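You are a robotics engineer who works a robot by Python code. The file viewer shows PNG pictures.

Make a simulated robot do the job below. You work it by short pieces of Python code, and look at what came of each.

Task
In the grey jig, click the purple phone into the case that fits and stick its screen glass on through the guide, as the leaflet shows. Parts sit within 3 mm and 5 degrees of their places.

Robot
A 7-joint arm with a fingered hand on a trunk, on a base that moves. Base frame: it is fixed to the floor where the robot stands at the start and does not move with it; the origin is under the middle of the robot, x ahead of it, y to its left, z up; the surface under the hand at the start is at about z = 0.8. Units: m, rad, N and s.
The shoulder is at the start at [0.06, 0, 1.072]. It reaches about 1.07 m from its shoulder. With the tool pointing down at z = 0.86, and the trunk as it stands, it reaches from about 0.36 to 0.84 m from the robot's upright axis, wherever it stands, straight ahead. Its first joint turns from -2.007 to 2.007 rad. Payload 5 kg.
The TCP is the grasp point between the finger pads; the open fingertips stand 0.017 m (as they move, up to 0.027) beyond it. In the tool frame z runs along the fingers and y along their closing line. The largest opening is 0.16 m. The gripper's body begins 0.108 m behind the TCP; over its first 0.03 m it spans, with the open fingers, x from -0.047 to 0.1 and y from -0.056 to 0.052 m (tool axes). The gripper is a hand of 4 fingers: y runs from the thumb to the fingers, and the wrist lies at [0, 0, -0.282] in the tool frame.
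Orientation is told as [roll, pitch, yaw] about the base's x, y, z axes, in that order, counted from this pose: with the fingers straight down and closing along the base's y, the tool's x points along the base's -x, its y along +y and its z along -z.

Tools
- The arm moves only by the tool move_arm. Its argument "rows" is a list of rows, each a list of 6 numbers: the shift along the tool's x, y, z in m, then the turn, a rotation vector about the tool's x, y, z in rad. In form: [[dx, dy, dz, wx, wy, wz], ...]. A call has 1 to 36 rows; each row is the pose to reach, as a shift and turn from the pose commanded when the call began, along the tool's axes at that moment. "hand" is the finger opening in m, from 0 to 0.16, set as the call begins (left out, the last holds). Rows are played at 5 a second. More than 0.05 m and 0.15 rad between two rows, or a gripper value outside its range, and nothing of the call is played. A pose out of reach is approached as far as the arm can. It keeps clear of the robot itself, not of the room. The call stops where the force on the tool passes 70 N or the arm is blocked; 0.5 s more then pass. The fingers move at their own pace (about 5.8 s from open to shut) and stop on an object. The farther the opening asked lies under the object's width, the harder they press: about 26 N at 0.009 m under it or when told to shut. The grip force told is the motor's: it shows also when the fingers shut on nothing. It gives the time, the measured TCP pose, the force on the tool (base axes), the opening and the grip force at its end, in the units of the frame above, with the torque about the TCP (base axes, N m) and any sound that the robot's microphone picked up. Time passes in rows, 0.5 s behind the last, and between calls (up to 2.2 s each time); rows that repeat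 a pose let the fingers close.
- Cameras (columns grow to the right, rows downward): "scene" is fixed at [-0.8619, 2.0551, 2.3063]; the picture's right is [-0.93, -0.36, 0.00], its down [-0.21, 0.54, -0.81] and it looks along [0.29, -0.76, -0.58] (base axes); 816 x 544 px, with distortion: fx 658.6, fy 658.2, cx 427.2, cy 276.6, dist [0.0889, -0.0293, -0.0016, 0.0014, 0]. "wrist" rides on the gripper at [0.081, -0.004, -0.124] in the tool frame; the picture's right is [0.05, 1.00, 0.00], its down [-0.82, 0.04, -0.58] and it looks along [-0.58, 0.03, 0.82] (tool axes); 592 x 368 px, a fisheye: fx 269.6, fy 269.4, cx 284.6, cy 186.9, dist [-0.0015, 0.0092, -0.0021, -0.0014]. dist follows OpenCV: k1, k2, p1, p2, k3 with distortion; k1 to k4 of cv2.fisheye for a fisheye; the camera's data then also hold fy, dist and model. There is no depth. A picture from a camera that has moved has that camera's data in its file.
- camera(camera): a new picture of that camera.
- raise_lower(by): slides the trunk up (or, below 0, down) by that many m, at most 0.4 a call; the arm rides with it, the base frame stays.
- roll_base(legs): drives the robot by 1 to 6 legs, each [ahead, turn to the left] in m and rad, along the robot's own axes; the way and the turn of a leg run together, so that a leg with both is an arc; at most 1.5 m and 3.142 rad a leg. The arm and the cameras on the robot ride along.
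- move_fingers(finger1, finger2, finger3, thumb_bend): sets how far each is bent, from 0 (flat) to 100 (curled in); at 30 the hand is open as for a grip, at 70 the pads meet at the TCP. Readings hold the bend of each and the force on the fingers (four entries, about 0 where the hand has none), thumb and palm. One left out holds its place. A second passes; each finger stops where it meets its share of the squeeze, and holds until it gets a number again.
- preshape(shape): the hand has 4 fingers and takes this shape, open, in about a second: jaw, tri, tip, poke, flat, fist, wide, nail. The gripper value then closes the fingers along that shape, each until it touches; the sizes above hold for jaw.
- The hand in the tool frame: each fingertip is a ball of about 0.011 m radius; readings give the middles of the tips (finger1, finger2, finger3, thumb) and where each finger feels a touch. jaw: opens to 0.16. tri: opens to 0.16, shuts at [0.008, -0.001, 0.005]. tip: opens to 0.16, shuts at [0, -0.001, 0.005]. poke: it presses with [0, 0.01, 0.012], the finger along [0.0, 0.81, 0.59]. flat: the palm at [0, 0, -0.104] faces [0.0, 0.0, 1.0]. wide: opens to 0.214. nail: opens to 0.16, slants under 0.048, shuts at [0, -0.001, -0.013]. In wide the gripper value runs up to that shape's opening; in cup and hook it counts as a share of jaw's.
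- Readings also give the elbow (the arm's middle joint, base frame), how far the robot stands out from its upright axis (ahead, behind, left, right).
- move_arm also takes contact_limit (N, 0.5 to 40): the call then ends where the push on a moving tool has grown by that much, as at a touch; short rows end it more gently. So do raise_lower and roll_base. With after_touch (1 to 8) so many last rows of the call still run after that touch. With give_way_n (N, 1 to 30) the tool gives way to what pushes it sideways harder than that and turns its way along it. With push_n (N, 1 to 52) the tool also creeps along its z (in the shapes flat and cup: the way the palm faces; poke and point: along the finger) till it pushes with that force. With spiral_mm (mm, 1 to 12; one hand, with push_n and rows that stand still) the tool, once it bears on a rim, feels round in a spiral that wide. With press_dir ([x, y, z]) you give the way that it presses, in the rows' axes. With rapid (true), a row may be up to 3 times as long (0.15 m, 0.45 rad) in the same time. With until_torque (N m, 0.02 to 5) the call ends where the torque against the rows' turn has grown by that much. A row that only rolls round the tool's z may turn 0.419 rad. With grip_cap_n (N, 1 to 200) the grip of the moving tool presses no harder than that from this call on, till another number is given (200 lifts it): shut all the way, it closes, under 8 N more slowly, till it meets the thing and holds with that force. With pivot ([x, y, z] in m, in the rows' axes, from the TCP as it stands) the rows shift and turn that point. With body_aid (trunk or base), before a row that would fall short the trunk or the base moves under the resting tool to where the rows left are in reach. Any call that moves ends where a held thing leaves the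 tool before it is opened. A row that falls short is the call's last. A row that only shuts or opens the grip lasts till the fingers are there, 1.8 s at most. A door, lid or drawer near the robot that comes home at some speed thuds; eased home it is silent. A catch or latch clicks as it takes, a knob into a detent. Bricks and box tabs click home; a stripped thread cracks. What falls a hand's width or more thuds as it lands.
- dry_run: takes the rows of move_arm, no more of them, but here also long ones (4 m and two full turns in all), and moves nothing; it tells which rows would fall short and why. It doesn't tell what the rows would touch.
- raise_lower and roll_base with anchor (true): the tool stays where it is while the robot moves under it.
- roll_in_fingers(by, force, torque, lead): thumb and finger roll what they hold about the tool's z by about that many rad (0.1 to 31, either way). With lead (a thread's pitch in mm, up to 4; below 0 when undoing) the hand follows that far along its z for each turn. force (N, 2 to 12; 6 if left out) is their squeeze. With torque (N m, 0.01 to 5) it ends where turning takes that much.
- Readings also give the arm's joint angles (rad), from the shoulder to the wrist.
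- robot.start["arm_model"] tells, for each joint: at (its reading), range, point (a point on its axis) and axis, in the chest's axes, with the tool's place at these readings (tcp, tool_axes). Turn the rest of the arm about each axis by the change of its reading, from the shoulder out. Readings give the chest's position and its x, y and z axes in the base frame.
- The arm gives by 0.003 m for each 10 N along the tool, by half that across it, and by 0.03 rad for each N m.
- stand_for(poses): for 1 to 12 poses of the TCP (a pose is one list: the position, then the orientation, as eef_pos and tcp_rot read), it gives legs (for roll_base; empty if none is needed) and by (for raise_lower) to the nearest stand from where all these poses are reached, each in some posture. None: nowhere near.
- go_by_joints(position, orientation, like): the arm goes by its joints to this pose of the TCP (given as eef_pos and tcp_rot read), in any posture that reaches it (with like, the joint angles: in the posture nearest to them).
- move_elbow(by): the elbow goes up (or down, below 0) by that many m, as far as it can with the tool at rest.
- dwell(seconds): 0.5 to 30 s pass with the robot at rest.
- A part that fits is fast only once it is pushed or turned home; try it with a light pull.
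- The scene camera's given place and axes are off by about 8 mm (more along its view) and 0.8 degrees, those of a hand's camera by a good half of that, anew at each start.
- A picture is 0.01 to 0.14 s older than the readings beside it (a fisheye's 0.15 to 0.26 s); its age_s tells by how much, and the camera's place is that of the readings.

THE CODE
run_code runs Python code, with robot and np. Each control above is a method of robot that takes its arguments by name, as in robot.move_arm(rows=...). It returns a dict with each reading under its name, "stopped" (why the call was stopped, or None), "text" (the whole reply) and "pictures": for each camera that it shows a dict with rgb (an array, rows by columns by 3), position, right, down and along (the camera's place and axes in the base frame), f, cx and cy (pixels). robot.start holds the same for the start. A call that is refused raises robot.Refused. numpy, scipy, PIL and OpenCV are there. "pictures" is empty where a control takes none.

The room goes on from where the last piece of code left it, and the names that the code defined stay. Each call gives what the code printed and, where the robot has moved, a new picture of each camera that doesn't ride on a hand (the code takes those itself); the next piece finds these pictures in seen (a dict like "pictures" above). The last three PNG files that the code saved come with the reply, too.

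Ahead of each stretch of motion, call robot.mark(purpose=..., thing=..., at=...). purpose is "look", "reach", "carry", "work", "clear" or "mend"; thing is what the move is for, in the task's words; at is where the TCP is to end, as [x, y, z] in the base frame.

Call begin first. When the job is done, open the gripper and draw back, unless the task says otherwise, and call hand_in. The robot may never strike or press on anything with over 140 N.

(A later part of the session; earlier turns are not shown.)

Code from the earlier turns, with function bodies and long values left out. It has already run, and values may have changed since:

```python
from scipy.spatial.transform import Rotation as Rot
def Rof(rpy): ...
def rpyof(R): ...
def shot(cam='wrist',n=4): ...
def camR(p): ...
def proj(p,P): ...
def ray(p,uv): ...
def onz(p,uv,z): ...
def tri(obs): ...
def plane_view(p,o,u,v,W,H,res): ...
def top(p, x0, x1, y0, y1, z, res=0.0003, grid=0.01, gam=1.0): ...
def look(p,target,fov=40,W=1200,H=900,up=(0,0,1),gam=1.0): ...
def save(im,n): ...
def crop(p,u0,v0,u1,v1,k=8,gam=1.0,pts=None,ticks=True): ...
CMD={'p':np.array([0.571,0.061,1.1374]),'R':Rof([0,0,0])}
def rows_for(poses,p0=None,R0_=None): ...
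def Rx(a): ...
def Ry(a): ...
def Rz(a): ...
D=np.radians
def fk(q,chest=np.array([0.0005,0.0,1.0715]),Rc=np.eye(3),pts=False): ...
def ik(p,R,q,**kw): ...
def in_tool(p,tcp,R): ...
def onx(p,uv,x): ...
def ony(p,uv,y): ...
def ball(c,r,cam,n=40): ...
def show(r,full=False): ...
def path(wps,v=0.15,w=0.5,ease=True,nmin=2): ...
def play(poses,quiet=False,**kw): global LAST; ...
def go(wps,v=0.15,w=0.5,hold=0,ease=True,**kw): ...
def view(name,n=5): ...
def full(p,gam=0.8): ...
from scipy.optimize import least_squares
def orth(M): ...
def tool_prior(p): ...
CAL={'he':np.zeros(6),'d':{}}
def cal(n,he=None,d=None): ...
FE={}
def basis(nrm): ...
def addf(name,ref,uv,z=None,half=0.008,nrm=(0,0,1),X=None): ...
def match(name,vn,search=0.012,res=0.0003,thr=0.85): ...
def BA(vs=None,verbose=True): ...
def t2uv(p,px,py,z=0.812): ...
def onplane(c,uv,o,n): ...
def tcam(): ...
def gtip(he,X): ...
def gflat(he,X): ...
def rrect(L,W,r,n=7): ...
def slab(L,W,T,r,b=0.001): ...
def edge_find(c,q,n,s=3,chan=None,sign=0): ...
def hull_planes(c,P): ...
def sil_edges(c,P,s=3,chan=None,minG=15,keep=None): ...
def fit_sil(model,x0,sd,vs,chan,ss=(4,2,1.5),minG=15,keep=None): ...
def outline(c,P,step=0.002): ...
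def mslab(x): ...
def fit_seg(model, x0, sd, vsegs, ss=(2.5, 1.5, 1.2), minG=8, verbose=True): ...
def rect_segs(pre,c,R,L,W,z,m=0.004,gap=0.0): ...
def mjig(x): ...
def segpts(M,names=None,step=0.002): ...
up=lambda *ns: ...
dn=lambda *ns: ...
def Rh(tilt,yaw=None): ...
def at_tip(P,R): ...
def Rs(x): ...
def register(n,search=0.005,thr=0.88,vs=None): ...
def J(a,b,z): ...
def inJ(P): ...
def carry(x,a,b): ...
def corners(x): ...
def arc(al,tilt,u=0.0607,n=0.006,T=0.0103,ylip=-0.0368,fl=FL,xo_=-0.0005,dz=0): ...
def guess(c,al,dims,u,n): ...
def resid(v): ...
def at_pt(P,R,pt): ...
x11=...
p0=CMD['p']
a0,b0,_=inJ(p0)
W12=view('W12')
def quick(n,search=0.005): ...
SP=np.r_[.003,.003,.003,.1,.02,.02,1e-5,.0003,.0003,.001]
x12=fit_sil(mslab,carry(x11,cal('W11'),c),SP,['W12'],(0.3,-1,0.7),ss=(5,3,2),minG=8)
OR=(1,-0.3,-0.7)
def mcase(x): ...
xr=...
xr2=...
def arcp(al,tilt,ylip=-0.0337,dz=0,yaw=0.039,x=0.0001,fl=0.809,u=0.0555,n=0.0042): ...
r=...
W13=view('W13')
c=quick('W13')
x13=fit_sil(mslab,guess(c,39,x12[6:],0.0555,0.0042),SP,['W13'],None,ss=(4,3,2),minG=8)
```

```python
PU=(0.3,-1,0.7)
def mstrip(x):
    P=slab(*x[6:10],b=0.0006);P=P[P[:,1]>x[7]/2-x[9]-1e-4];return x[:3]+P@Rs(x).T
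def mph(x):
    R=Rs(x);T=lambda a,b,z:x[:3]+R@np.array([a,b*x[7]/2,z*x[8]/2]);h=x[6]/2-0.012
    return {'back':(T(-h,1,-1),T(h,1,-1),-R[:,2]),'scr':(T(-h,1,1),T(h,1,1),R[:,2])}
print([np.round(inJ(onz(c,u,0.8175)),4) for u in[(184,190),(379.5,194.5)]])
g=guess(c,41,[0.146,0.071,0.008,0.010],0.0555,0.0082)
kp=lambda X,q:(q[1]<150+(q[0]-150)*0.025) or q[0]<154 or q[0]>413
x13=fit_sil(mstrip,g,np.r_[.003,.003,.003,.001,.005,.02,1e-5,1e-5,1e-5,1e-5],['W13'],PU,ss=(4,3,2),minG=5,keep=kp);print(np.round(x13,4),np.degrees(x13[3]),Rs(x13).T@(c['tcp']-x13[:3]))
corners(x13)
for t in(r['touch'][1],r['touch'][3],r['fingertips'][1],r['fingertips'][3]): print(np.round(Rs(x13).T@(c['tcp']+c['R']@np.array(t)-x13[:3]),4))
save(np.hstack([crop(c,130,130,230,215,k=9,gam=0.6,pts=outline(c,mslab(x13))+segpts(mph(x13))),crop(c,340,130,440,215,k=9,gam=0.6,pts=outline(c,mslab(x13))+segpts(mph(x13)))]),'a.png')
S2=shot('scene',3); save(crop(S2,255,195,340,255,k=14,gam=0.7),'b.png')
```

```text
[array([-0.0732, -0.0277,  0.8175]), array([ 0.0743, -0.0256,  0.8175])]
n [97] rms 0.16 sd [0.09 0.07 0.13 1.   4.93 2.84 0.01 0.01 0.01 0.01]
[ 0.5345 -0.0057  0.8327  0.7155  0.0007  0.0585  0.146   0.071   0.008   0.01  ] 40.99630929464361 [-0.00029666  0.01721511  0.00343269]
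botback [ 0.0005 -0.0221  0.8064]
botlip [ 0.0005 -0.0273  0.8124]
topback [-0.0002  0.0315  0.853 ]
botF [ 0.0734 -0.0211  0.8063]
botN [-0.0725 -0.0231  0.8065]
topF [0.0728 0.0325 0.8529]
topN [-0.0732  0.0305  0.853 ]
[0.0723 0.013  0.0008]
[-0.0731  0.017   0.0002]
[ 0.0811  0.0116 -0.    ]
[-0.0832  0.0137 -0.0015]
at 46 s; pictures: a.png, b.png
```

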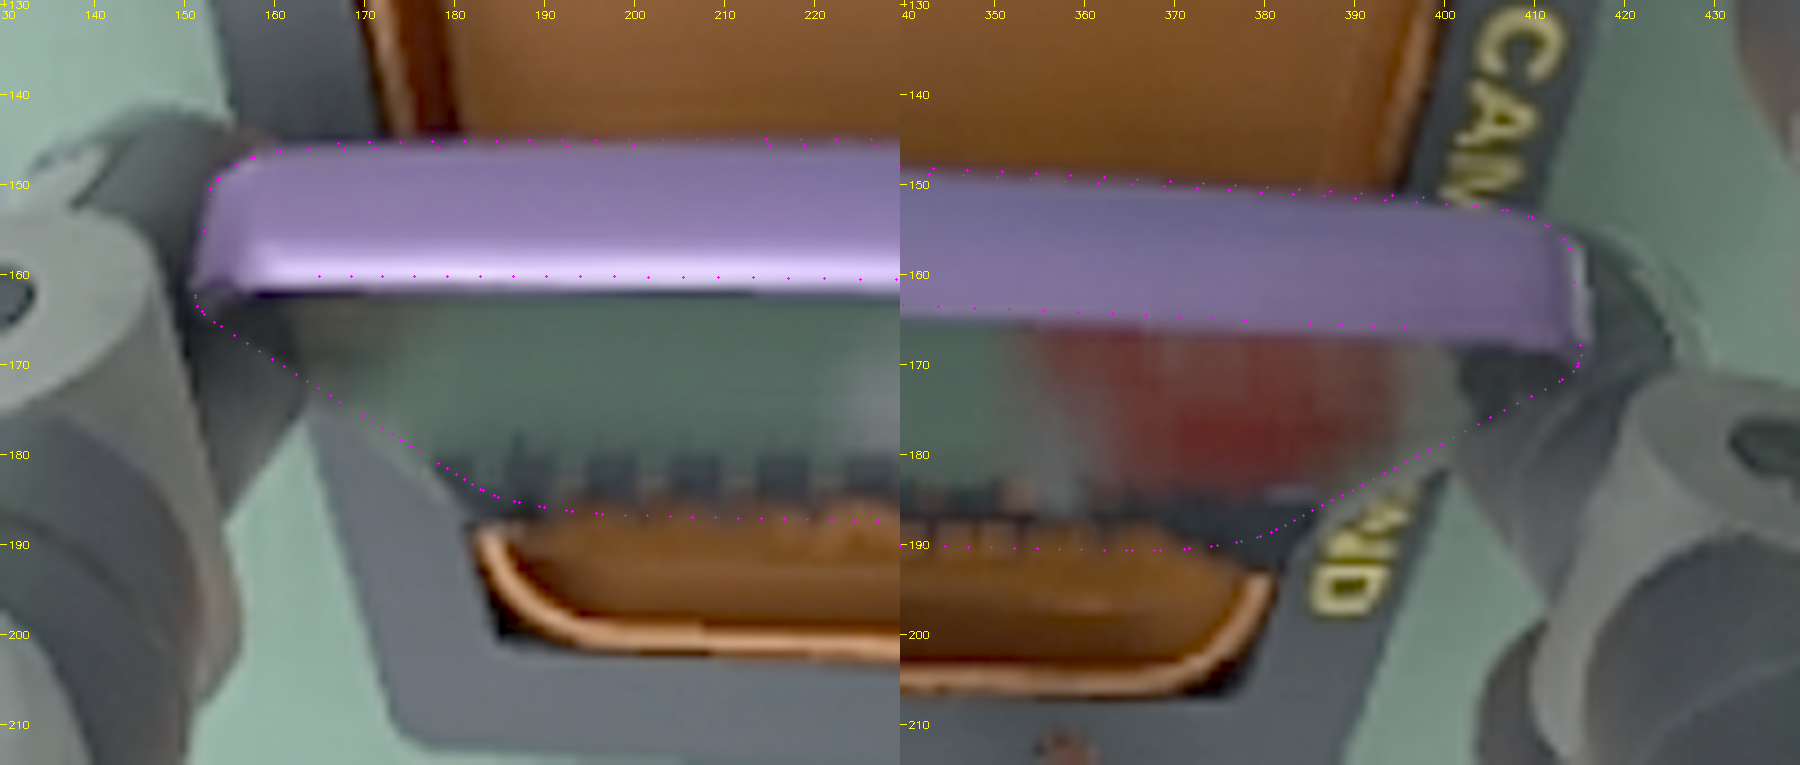

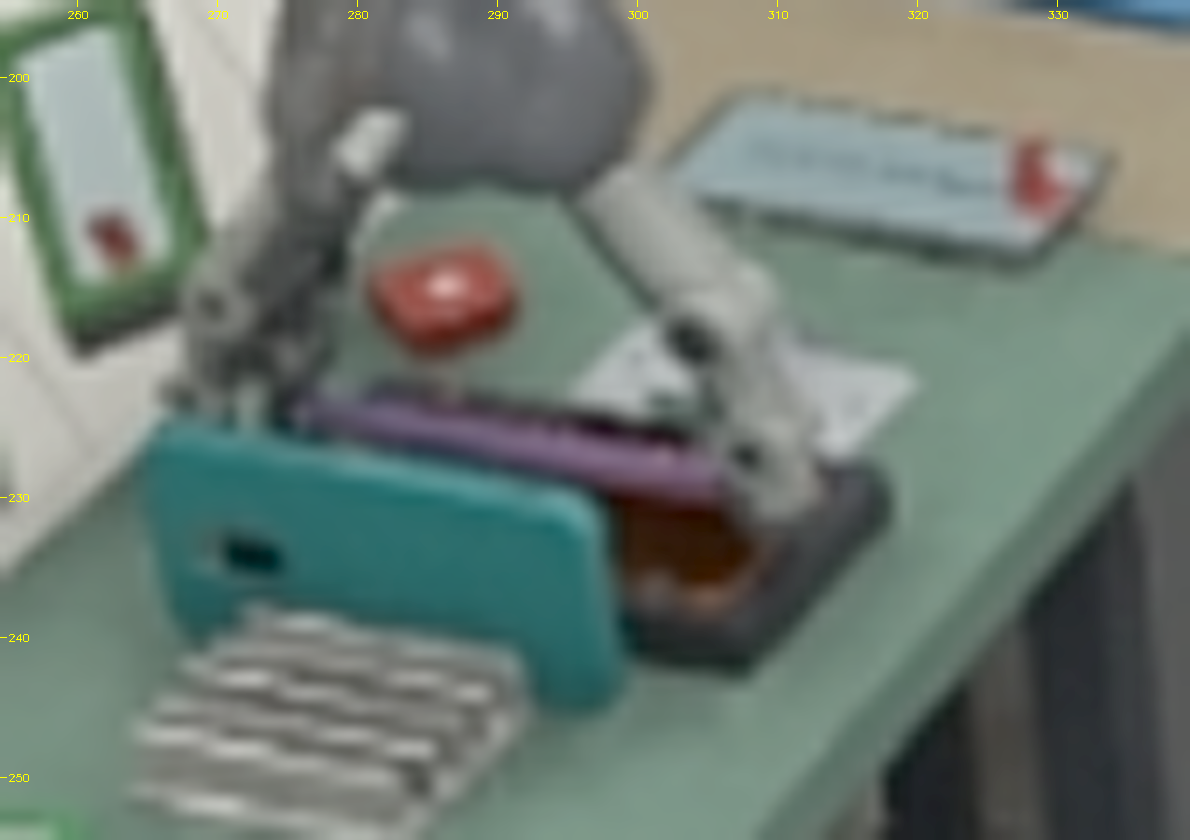

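```python
OFF=c['tcp']-CMD['p'];PV=np.array([0,0,0.0045])
def arcq(al,tilt,ylip,yaw=0.030):
    p,R=arcp(al,tilt,ylip,yaw=yaw,x=-0.0001,fl=0.8095,u=0.050,n=0.0046);return p-R@PV,R
print(inJ(CMD['p']),inJ(arcq(37,-2,-0.030)[0]),inJ(arcq(19.5,0,-0.0355)[0]))
r=go([arcq(31,-1,-0.0335),arcq(25,0,-0.035),arcq(19.5,0,-0.0357)],v=0.012,w=0.2,contact_limit=7)
W14=view('W14');W14['loaded']=True;c=quick('W14')
R_=Rz(0.048)@Rx(D(20));g=np.r_[c['tcp']+c['R']@PV+R_@np.array([0.0003,-0.0145,-0.0005]),D(20),0,0.048,0.146,0.071,0.0082,0.010]
save(crop(c,130,70,450,250,k=5,gam=0.6,pts=outline(c,mslab(g))+segpts(mph(g))),'a.png');corners(g)
```

```text
[0.00024696 0.01191863 0.84665475] [0.00043592 0.01134257 0.84782697] [0.00043357 0.01192101 0.83509173]
{'stopped': None, 'time_s': 48.0, 'eef_pos': [0.5348, 0.0043, 0.8354], 'tcp_rot': [0.003, -0.002, -1.537], 'contact_force': [0.7, 0.5, 0.4], 'moment': [-0.03, -0.06, -0.07], 'finger_gap': 0.1466, 'grasp_force': 10.9, 'finger forces': [0.0, 8.6, 0.1, 0.0, 9.3, 0.0], 'fingertips': [[0.0296, 0.0951, 0.0043], [0.0, 0.0814, 0.0065], [-0.03, 0.094, 0.0052], [-0.0009, -0.0829, 0.0059]], 'joint angles': [0.049, 0.442, 0.07, 2.042, -0.25, 0.761, -0.176]}
{'touch': [None, [-0.0002, 0.073, 0.0051], None, [0.0004, -0.0728, 0.0017]], "joints allow a turn about the tool's z of": [4.887, -3.316]}
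cmd [0.5343 0.004  0.8351] [ 0.     0.    -1.541]
W14 9 d [-0.3  0.3 -0.7  0.7 -0.4 -0.1] cost 2.3 tcp-cmd [-0.3  0.7 -0.2] [-1.8 -4.9  3.8]
botback [ 0.0006 -0.033   0.8089]
botlip [ 0.0006 -0.0358  0.8166]
topback [0.0004 0.0337 0.8332]
botF [ 0.0736 -0.0328  0.8089]
botN [-0.0724 -0.0332  0.8089]
topF [0.0734 0.034  0.8332]
topN [-0.0726  0.0335  0.8332]
at 48 s; pictures: scene, a.png
```

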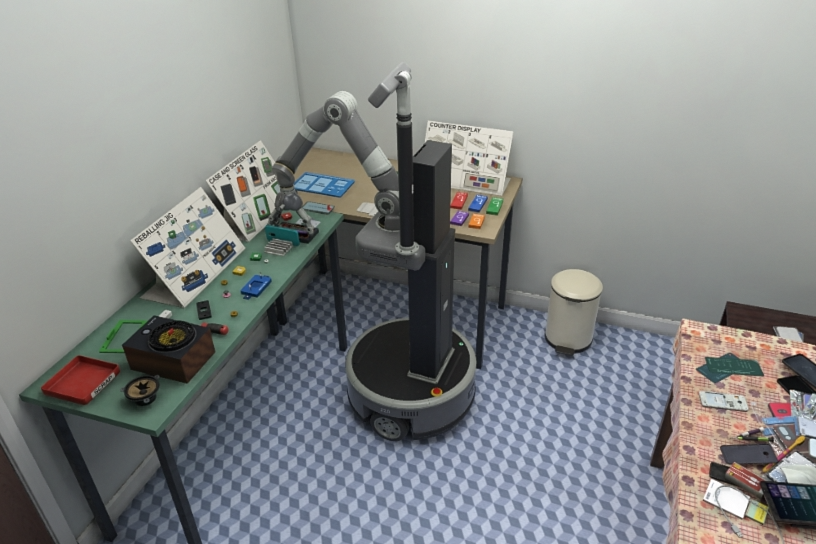

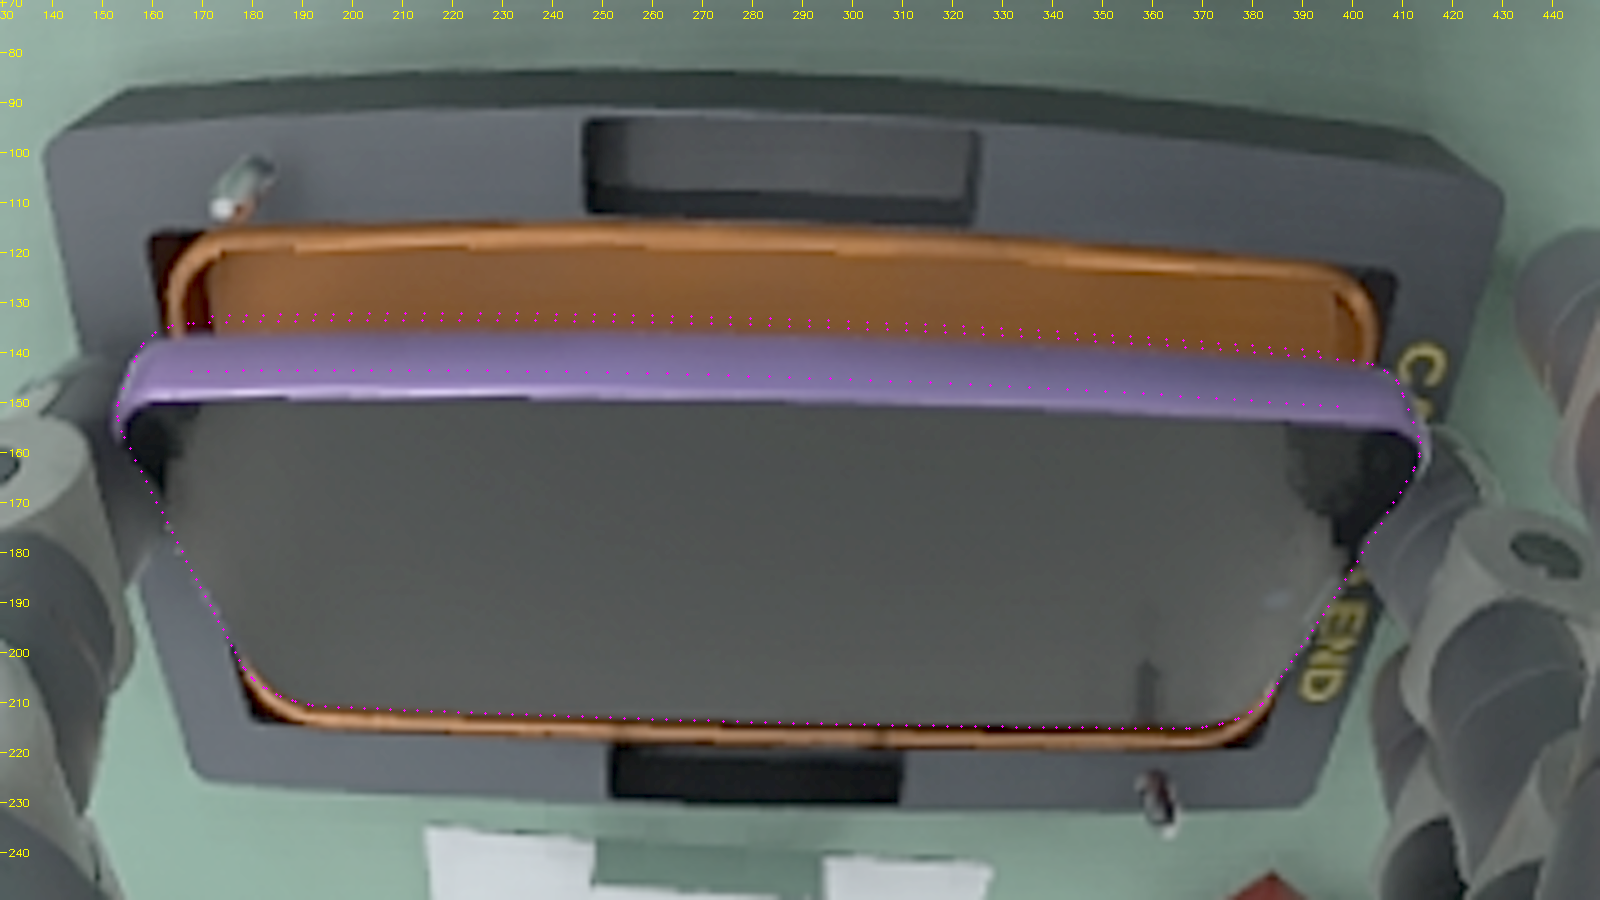

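```python
robot.mark(purpose='clear',thing='purple phone',at=list(map(float,CMD['p']+[0,0.005,0.04])))
ps_=[(CMD['p'],CMD['R'])]*3+path([(CMD['p']+[0,0.005,0.04],Rh(5))],v=0.08)
r=play(ps_,hand=0.16);print(r['text'][-300:])
W15=view('W15');c=quick('W15')
g=np.r_[J(0.0003,0.001,0.8175),D(7),0,0.047,0.146,0.071,0.0082,0.010]
save(crop(c,140,60,440,220,k=6,gam=0.6,pts=outline(c,mslab(g))+segpts(mph(g))),'a.png');corners(g)
```

```text
{'stopped': None, 'time_s': 50.8, 'eef_pos': [0.5352, 0.0093, 0.8759], 'tcp_rot': [0.002, 0.08, -1.526], 'contact_force': [0.2, 0.6, 0.6], 'moment': [0.0, -0.02, 0.01], 'finger_gap': 0.1592, 'grasp_force': 0.1, 'finger forces': [0.0, 0.0, 0.0, 0.0, 0.0, 0.1], 'fingertips': [[0.0296, 0.1257, -0.0139], [-0.0004, 0.0908, 0.0062], [-0.0293, 0.1243, -0.0152], [0.0001, -0.0924, 0.0037]], 'joint angles': [0.138, 0.377, 0.126, 2.016, -0.178, 0.881, -0.333]}
{"joints allow a turn about the tool's z of": [5.236, -3.316]}
cmd [0.5343 0.009  0.8751] [ 0.     0.087 -1.526]
s allow a turn about the tool's z of: [5.236, -3.316]
trunk travel left (down, up): [-0.681, 0.309]
robot x, y, heading: [-0.0022, -0.0004, -0.003]
stands out: [0.676, 0.302, 0.345, 0.345]
chest position: [0.0006, 0.0007, 1.0715]
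chest axes: [[1.0, 0.0, -0.0002], [0.0, 1.0, 0.0], [0.0002, 0.0, 1.0]]
W15 13 d [-0.4 -0.7 -0.7 -0.6  0.5 -1.4] cost 6.1 tcp-cmd [ 0.4  0.1 -0.8] [-4.8 -1.4 -2.4]
botback [ 0.0004 -0.0337  0.8091]
botlip [ 0.0004 -0.0347  0.8172]
topback [0.0002 0.0367 0.8178]
botF [ 0.0734 -0.0336  0.8091]
botN [-0.0726 -0.0339  0.8091]
topF [0.0732 0.0369 0.8178]
topN [-0.0728  0.0366  0.8178]
at 51 s; pictures: scene, a.png
```

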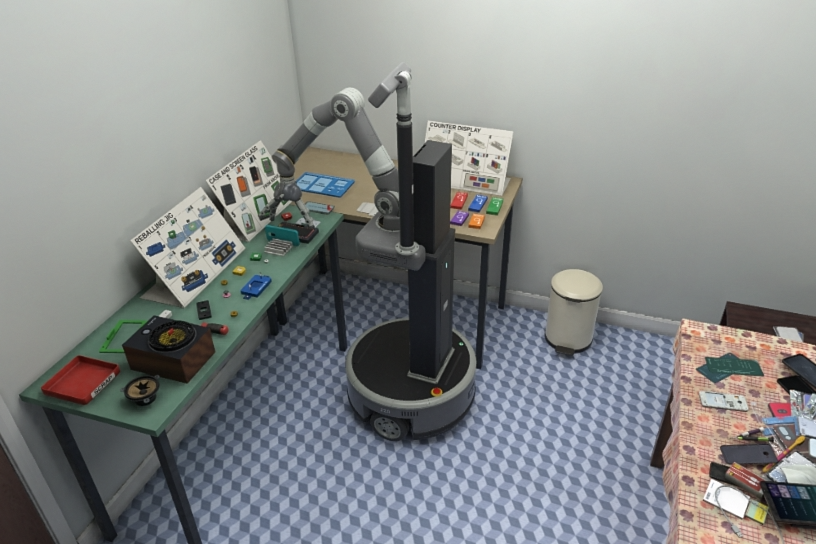

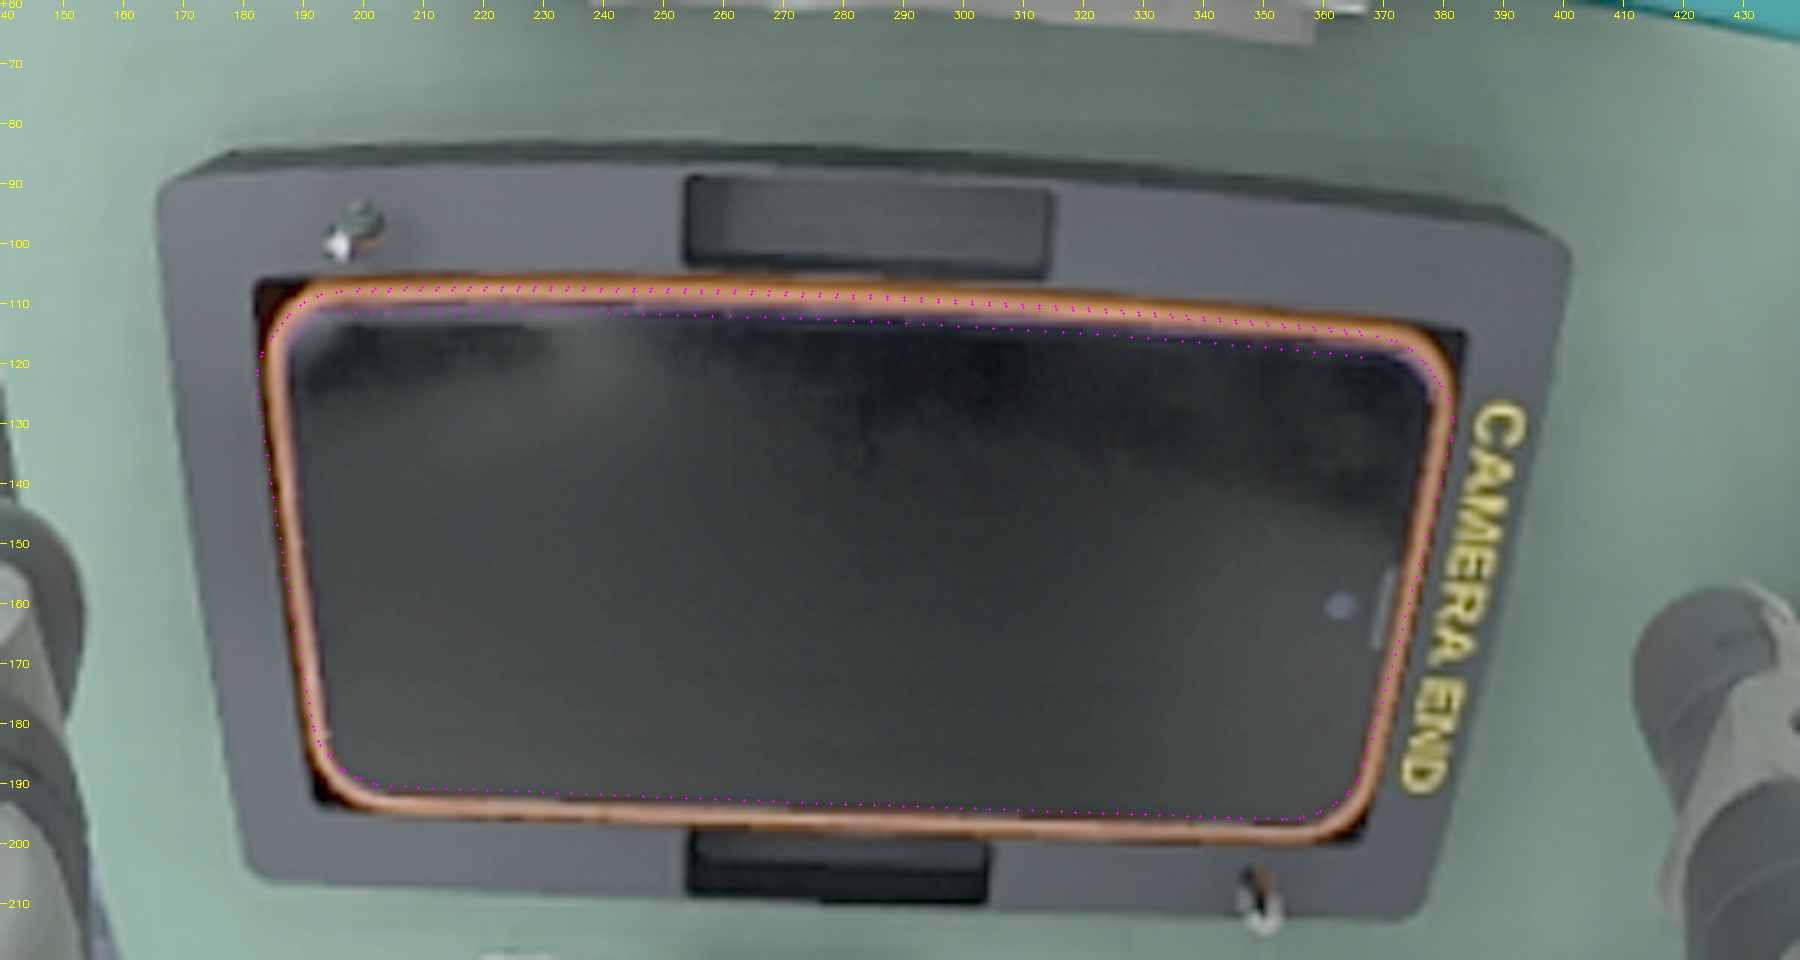

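```python
robot.mark(purpose='work',thing='purple phone',at=list(map(float,J(0,0.004,0.834))))
r=go([(J(0,0.004,0.8385),Rh(0))],v=0.016,hand=0.08,grip_cap_n=200)
r=play([(CMD['p'],CMD['R'])]*7,push_n=20);print(r['text'])
W16=view('W16');W16['loaded']=True;save(full(W16,0.7),'a.png')
```

```text
{'stopped': None, 'time_s': 54.5, 'eef_pos': [0.5341, -0.0038, 0.8403], 'tcp_rot': [0.001, 0.0, -1.525], 'contact_force': [0.0, 0.5, 0.5], 'moment': [0.0, -0.02, 0.02], 'finger_gap': 0.0801, 'grasp_force': 0.0, 'finger forces': [0.0, 0.0, 0.0, 0.0, 0.0, 0.1], 'fingertips': [[0.03, 0.1184, -0.0096], [0.0004, 0.0502, 0.0061], [-0.0298, 0.1196, -0.0094], [-0.0006, -0.0529, 0.0038]], 'joint angles': [0.072, 0.438, 0.072, 2.039, -0.248, 0.773, -0.215]}
{"joints allow a turn about the tool's z of": [5.061, -3.316]}
cmd [ 0.5342 -0.0038  0.8385] [ 0.     0.    -1.526]
{'stopped': None, 'time_s': 56.0, 'eef_pos': [0.5361, -0.0037, 0.8364], 'tcp_rot': [0.009, 0.003, -1.526], 'contact_force': [-1.4, 0.7, 21.6], 'moment': [-0.02, -0.12, -0.05], 'finger_gap': 0.0798, 'grasp_force': 0.0, 'finger forces': [0.0, 12.9, 0.0, 0.0, 8.8, 0.0], 'fingertips': [[0.0301, 0.1232, -0.0147], [0.0004, 0.0502, 0.0061], [-0.0304, 0.125, -0.0153], [-0.0006, -0.0529, 0.0038]], 'joint angles': [0.07, 0.445, 0.072, 2.039, -0.244, 0.756, -0.209]}
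{'mean force': [-0.81, 0.2, 16.35], 'touch': [None, [-0.0006, 0.0514, 0.0187], None, [-0.0007, -0.0598, 0.0178]], "joints allow a turn about the tool's z of": [4.887, -3.316], 'heard': 'snap'}
cmd [ 0.5361 -0.0037  0.8364] [ 0.     0.    -1.526]
time_s: 56.0
eef_pos: [0.5361, -0.0037, 0.8364]
tcp_rot: [0.009, 0.003, -1.526]
contact_force: [-1.4, 0.7, 21.6]
mean force: [-0.81, 0.2, 16.35]
moment: [-0.02, -0.12, -0.05]
finger_gap: 0.0798
grasp_force: 0.0
shape: tip
bend: [3.0, 50.0, 1.0, 50.0]
finger forces: [0.0, 12.9, 0.0, 0.0, 8.8, 0.0]
fingertips: [[0.0301, 0.1232, -0.0147], [0.0004, 0.0502, 0.0061], [-0.0304, 0.125, -0.0153], [-0.0006, -0.0529, 0.0038]]
touch: [-, [-0.0006, 0.0514, 0.0187], -, [-0.0007, -0.0598, 0.0178]]
joint angles: [0.07, 0.445, 0.072, 2.039, -0.244, 0.756, -0.209]
elbow: [0.2622, -0.0087, 1.402]
joints allow a turn about the tool's z of: [4.887, -3.316]
trunk travel left (down, up): [-0.681, 0.309]
robot x, y, heading: [-0.0022, -0.0004, -0.003]
stands out: [0.676, 0.302, 0.345, 0.345]
chest position: [-0.0015, 0.0008, 1.0713]
chest axes: [[1.0, 0.0, 0.0012], [0.0, 1.0, -0.0001], [-0.0012, 0.0001, 1.0]]
heard: snap
at 56 s; pictures: scene, a.png
```

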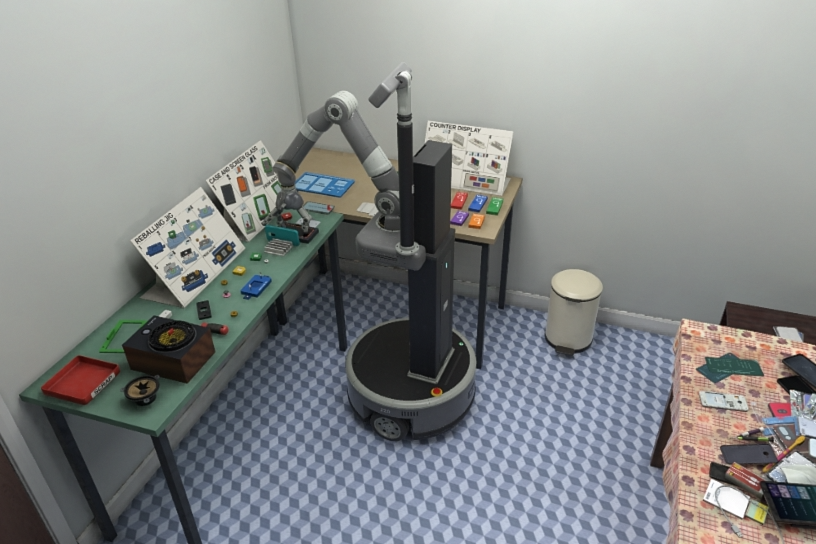

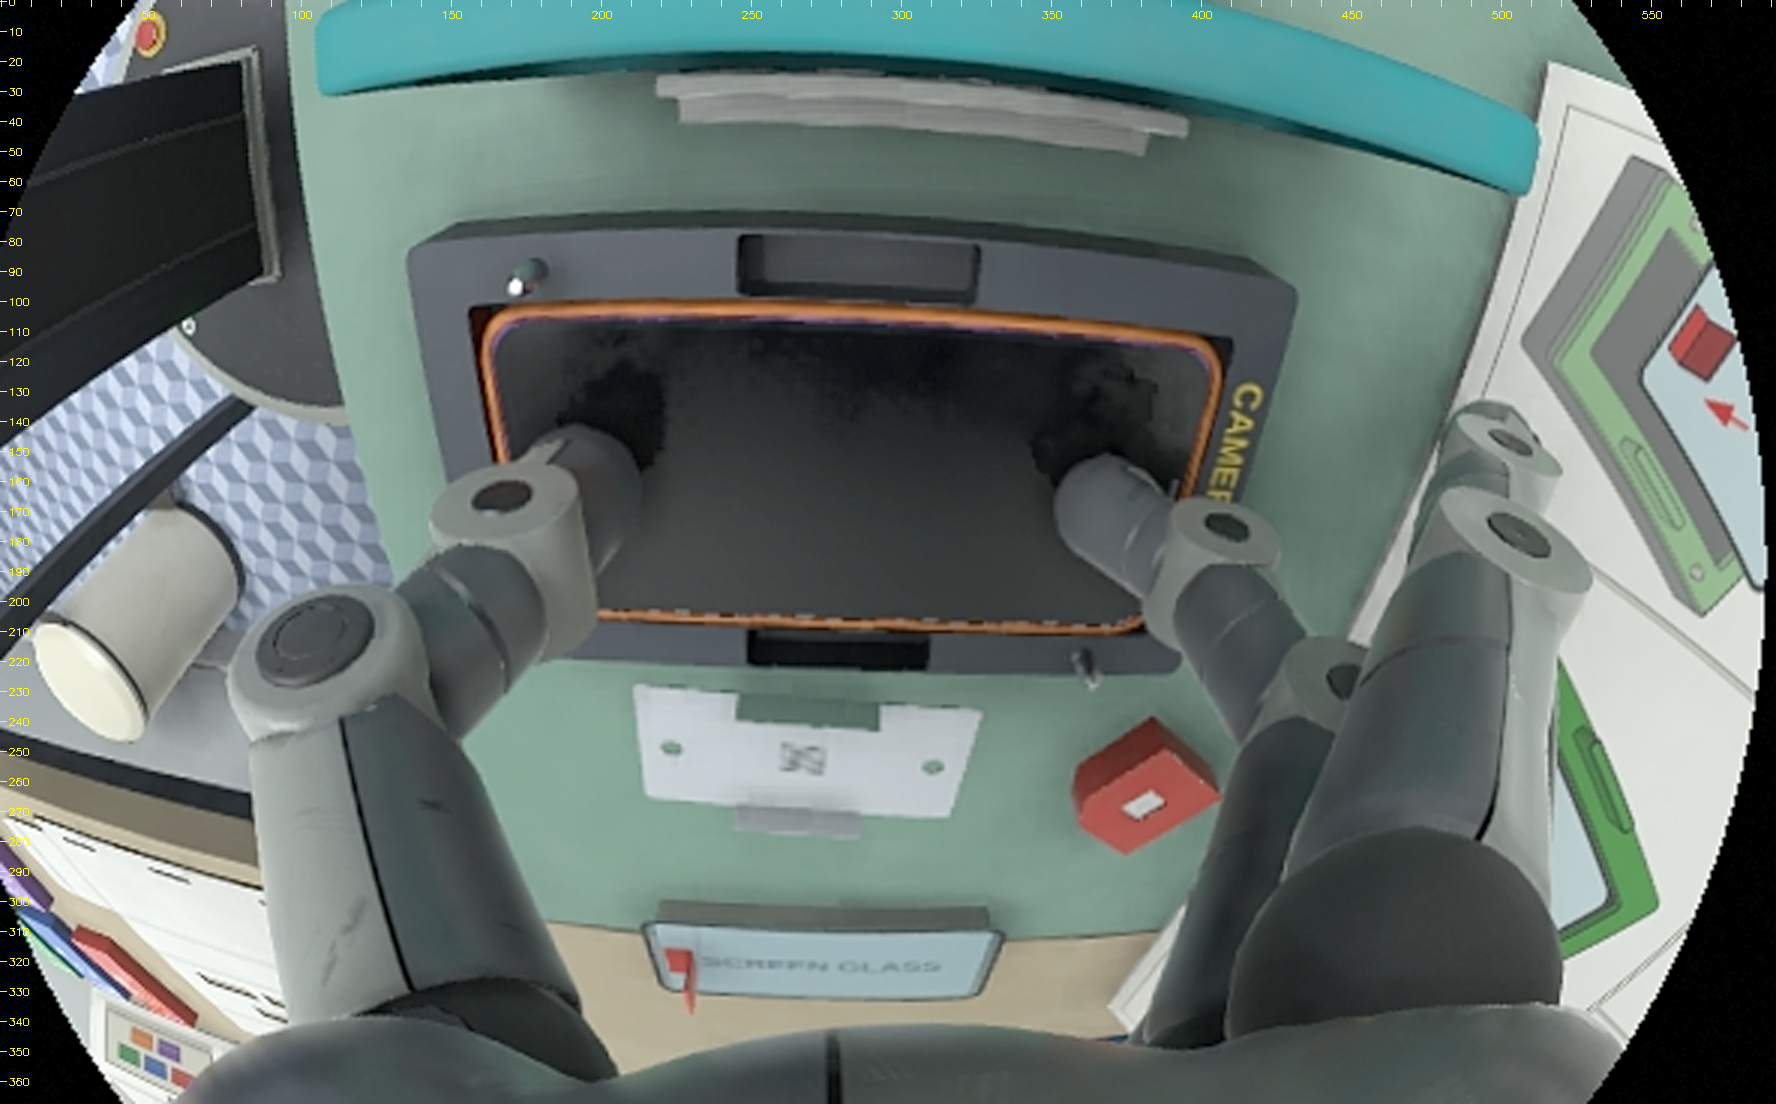

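```python
robot.mark(purpose='clear',thing='purple phone',at=[0.53,0.0,1.02])
r=go([(CMD['p']+[0,0,0.05],Rh(0)),([0.53,0.0,1.02],Rh(0,0))],v=0.15)
CMD['p']=np.array(r['eef_pos']);CMD['R']=Rof(r['tcp_rot'])
W17=view('W17');W17['loaded']=True;c=quick('W17');CMD['p']=c['tcp'];CMD['R']=c['R'];print(c['tcp'],rpyof(c['R']))
save(full(W17),'a.png')
# scene camera correction from known points
S3=shot('scene',4)
sp=[(FE['washer']['X'],(180+516/6-.42,120+845/6-.42)),(FE['green']['X'],(180+456/6-.42,120+814/6-.42)),(FE['red']['X'],(180+642/6-.42,120+572/6-.42)),(FE['yellow']['X'],(180+356/6-.42,120+897/6-.42)),(FE['nut']['X'],(180+265/6-.42,120+971/6-.42)),(FE['L0']['X'],(180+405/6-.42,120+632/6-.42)),(FE['L1']['X'],(180+499/6-.42,120+552/6-.42)),(FE['M0']['X'],(180+234/6-.42,120+828/6-.42)),(FE['M2']['X'],(180+295/6-.42,120+768/6-.42)),(FE['L3']['X'],(180+293/6-.42,120+345/6-.42)),(FE['stc']['X'],(245+888/14-.46,195+384/14-.46))]
def scal(d,p=S3):
    q=dict(p);R=Rot.from_rotvec(d[3:]).as_matrix();q['position']=p['position']+d[:3]
    for k in('right','down','along'):q[k]=R@p[k]
    return q
so=least_squares(lambda d:np.r_[d[:3]/0.008,d[3:]/0.014,((proj(scal(d),np.array([a for a,b in sp]))-np.array([b for a,b in sp]))/0.4).ravel()],np.zeros(6),x_scale=.001);SD=so.x;print(SD,so.cost)
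SC=scal(SD)
save(np.hstack([top(SC,0.55,0.90,0.62,1.0,0.803,res=0.0005,grid=0.02),top(cal('W0'),0.55,0.90,0.62,1.0,0.803,res=0.0005,grid=0.02)]),'b.png')
print(robot.stand_for(poses=[[0.74,0.79,0.82,0,0,D(-71)],[0.74,0.79,1.0,0,0,D(-71)]])['text'])
```

```text
{'stopped': None, 'time_s': 58.4, 'eef_pos': [0.5279, 0.0006, 1.0113], 'tcp_rot': [0.001, 0.002, -1.57], 'contact_force': [0.3, 0.5, -1.0], 'moment': [0.01, -0.02, 0.01], 'finger_gap': 0.0808, 'grasp_force': 0.1, 'finger forces': [0.0, 0.1, 0.0, 0.0, 0.1, 0.1], 'fingertips': [[0.03, 0.1236, -0.0154], [0.0004, 0.0515, 0.0059], [-0.0304, 0.125, -0.0153], [-0.0006, -0.0529, 0.0038]], 'joint angles': [0.065, 0.168, 0.072, 1.902, -0.361, 1.258, -0.339]}
{"joints allow a turn about the tool's z of": [3.316, -2.793]}
cmd [0.53 0.   1.02] [ 0.     0.    -1.571]
W17 17 d [-0.3 -0.8 -1.2 -2.2  2.5 -0.9] cost 9.0 tcp-cmd [-0.2 -0.5 -1.7] [-1.4  2.  -1.5]
[0.52771257 0.00008976 1.00960369] [-0.00102181  0.00061035 -1.57148082]
[-0.00527535  0.01523368  0.00590599 -0.00480653 -0.00104181 -0.00626252] 1314.8773683656643
legs: [[0.0, 0.675], [0.4802, 0.0], [0.0, -0.675]]
by: 0.0
at 58 s; pictures: scene, a.png, b.png
```

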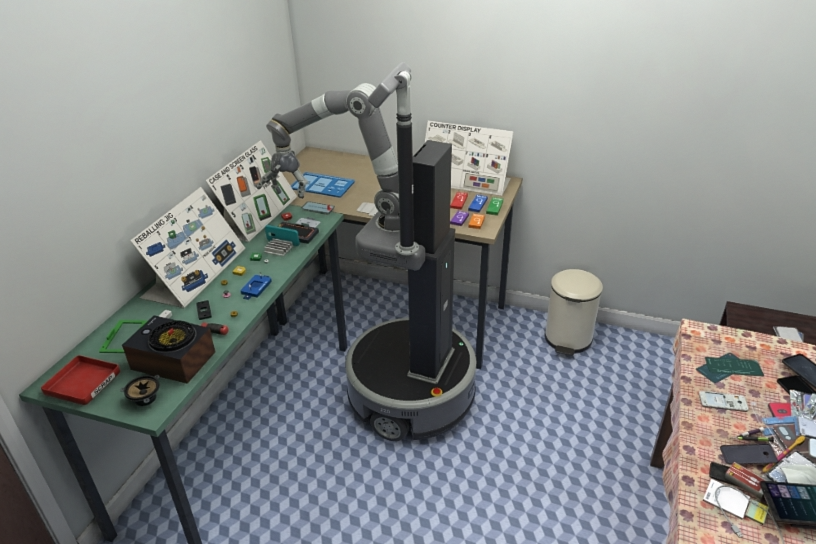

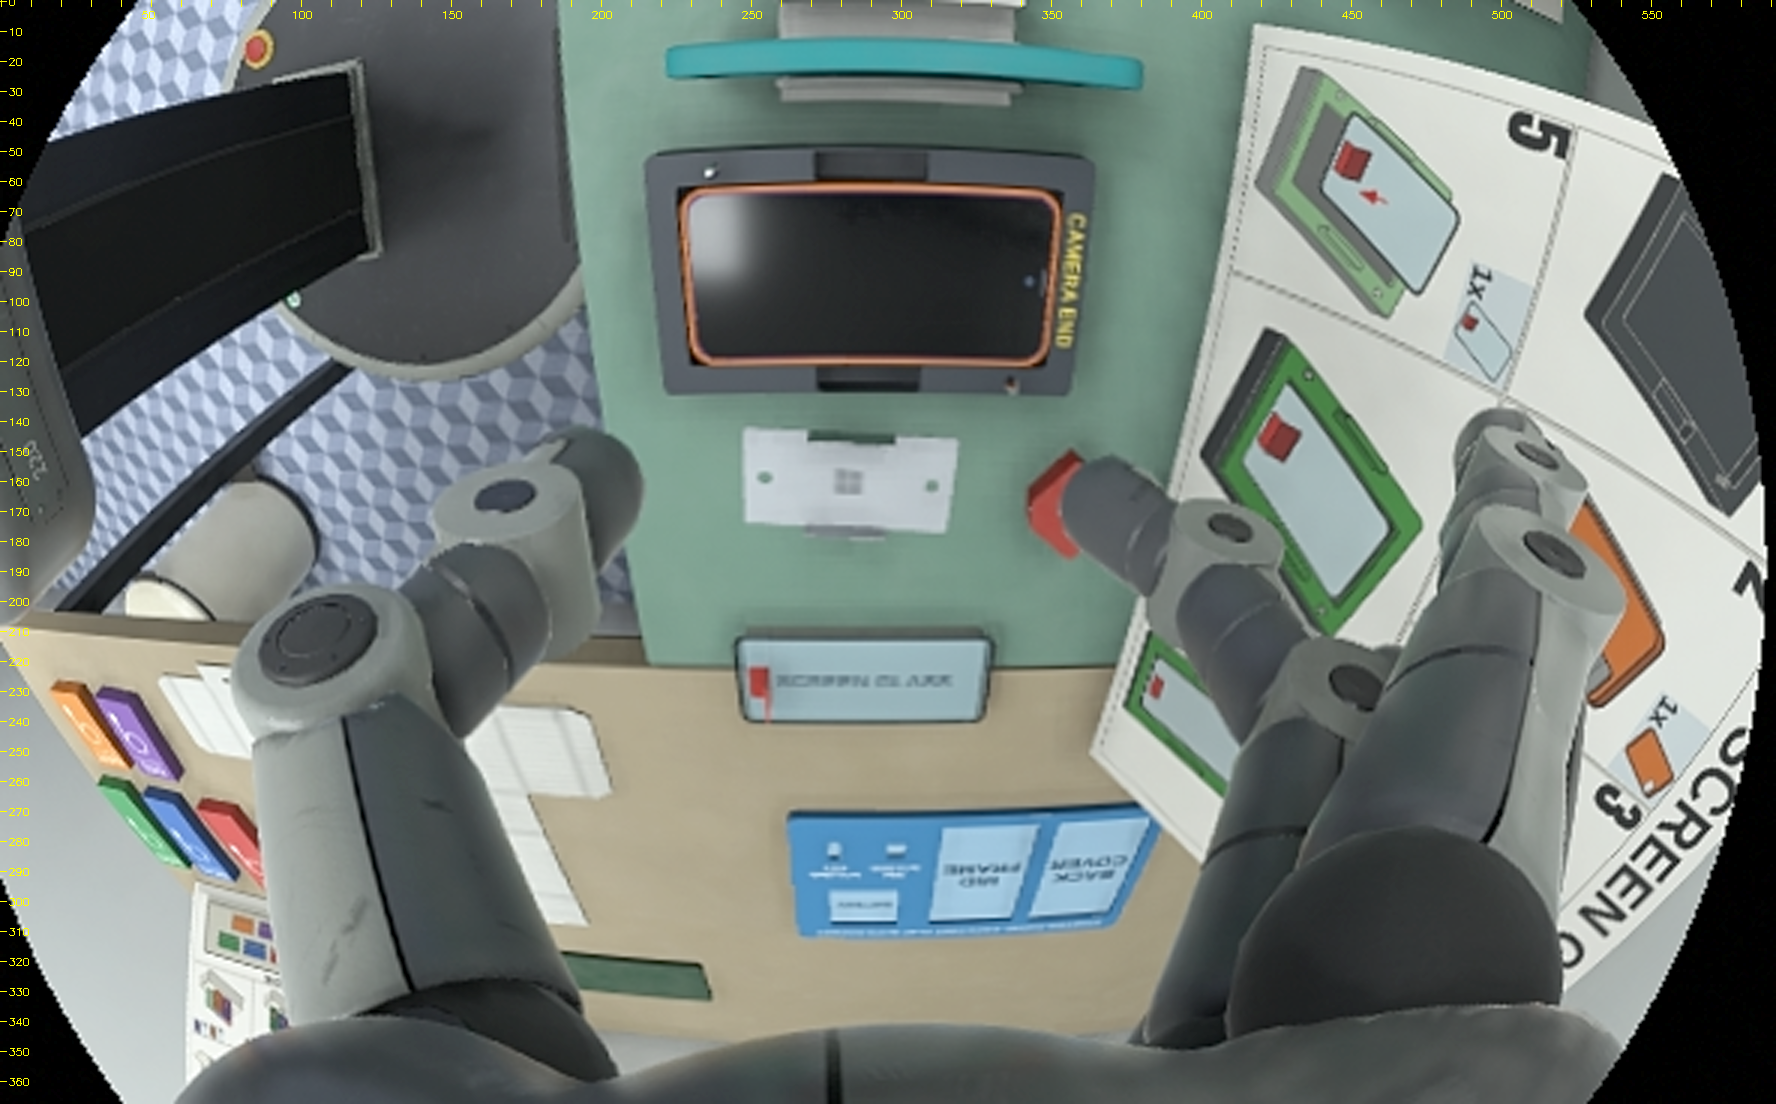

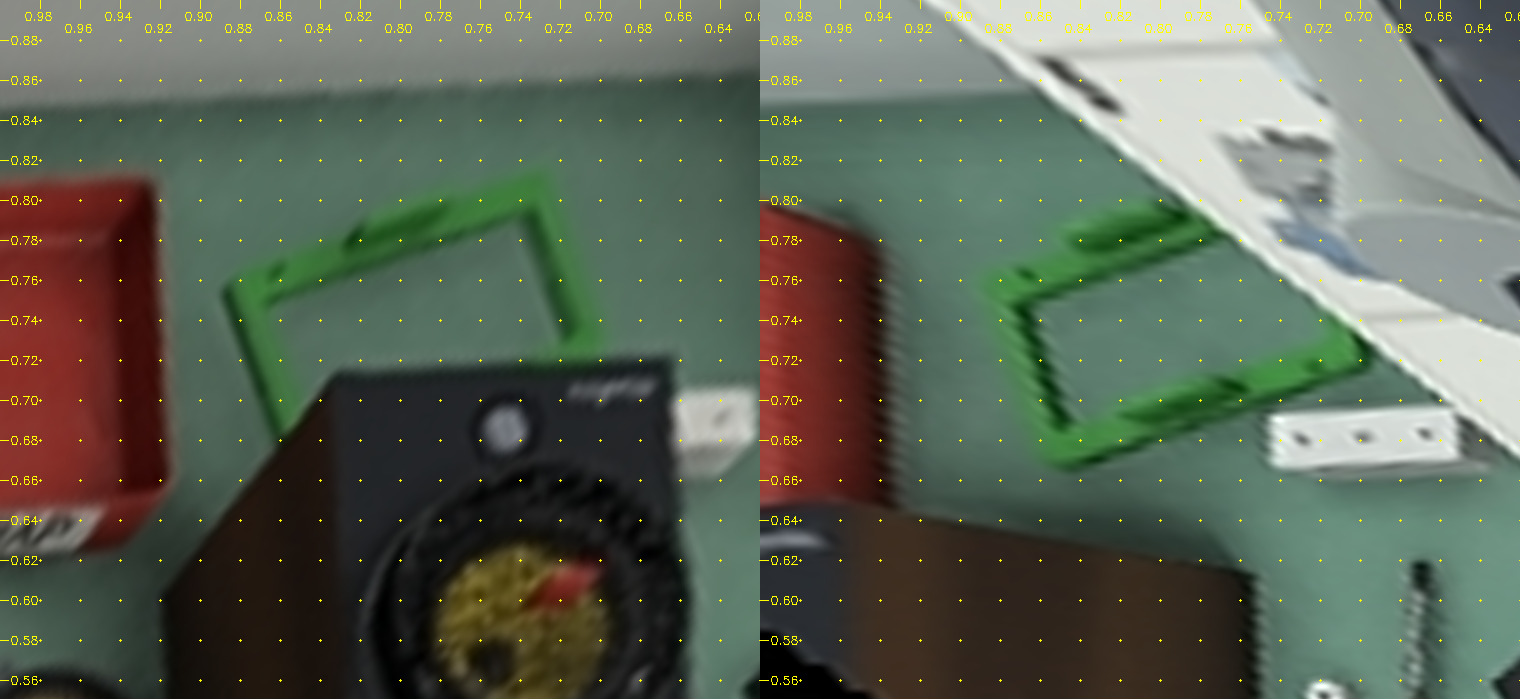

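```python
robot.mark(purpose='reach',thing='guide',at=[0.74,0.79,0.82])
r=robot.roll_base(legs=[[0,1.257],[0.37,0]]);LAST=r;print(r['text'])
CMD['p']=np.array(r['eef_pos']);CMD['R']=Rof(r['tcp_rot'])
W18=view('W18');W18['loaded']=True;save(full(W18),'a.png')
```

```text
time_s: 64.0
eef_pos: [0.2634, 0.8682, 1.0111]
tcp_rot: [0.0, 0.001, -0.292]
contact_force: [0.7, -0.8, 0.4]
moment: [0.02, 0.01, 0.0]
finger_gap: 0.0808
grasp_force: 0.0
shape: tip
bend: [2.0, 50.0, 1.0, 50.0]
finger forces: [0.0, 0.0, 0.1, 0.1, 0.0, 0.0]
fingertips: [[0.03, 0.1236, -0.0154], [0.0004, 0.0515, 0.0059], [-0.0304, 0.125, -0.0153], [-0.0006, -0.0529, 0.0038]]
joint angles: [0.065, 0.169, 0.072, 1.904, -0.361, 1.258, -0.337]
elbow: [0.1632, 0.5189, 1.4436]
trunk travel left (down, up): [-0.681, 0.309]
robot x, y, heading: [0.1145, 0.365, 1.281]
stands out: [0.667, 0.302, 0.345, 0.345]
chest position: [0.1126, 0.3617, 1.0715]
chest axes: [[0.2891, 0.9573, 0.0002], [-0.9573, 0.2891, -0.0001], [-0.0001, -0.0002, 1.0]]
at 64 s; pictures: scene, a.png
```

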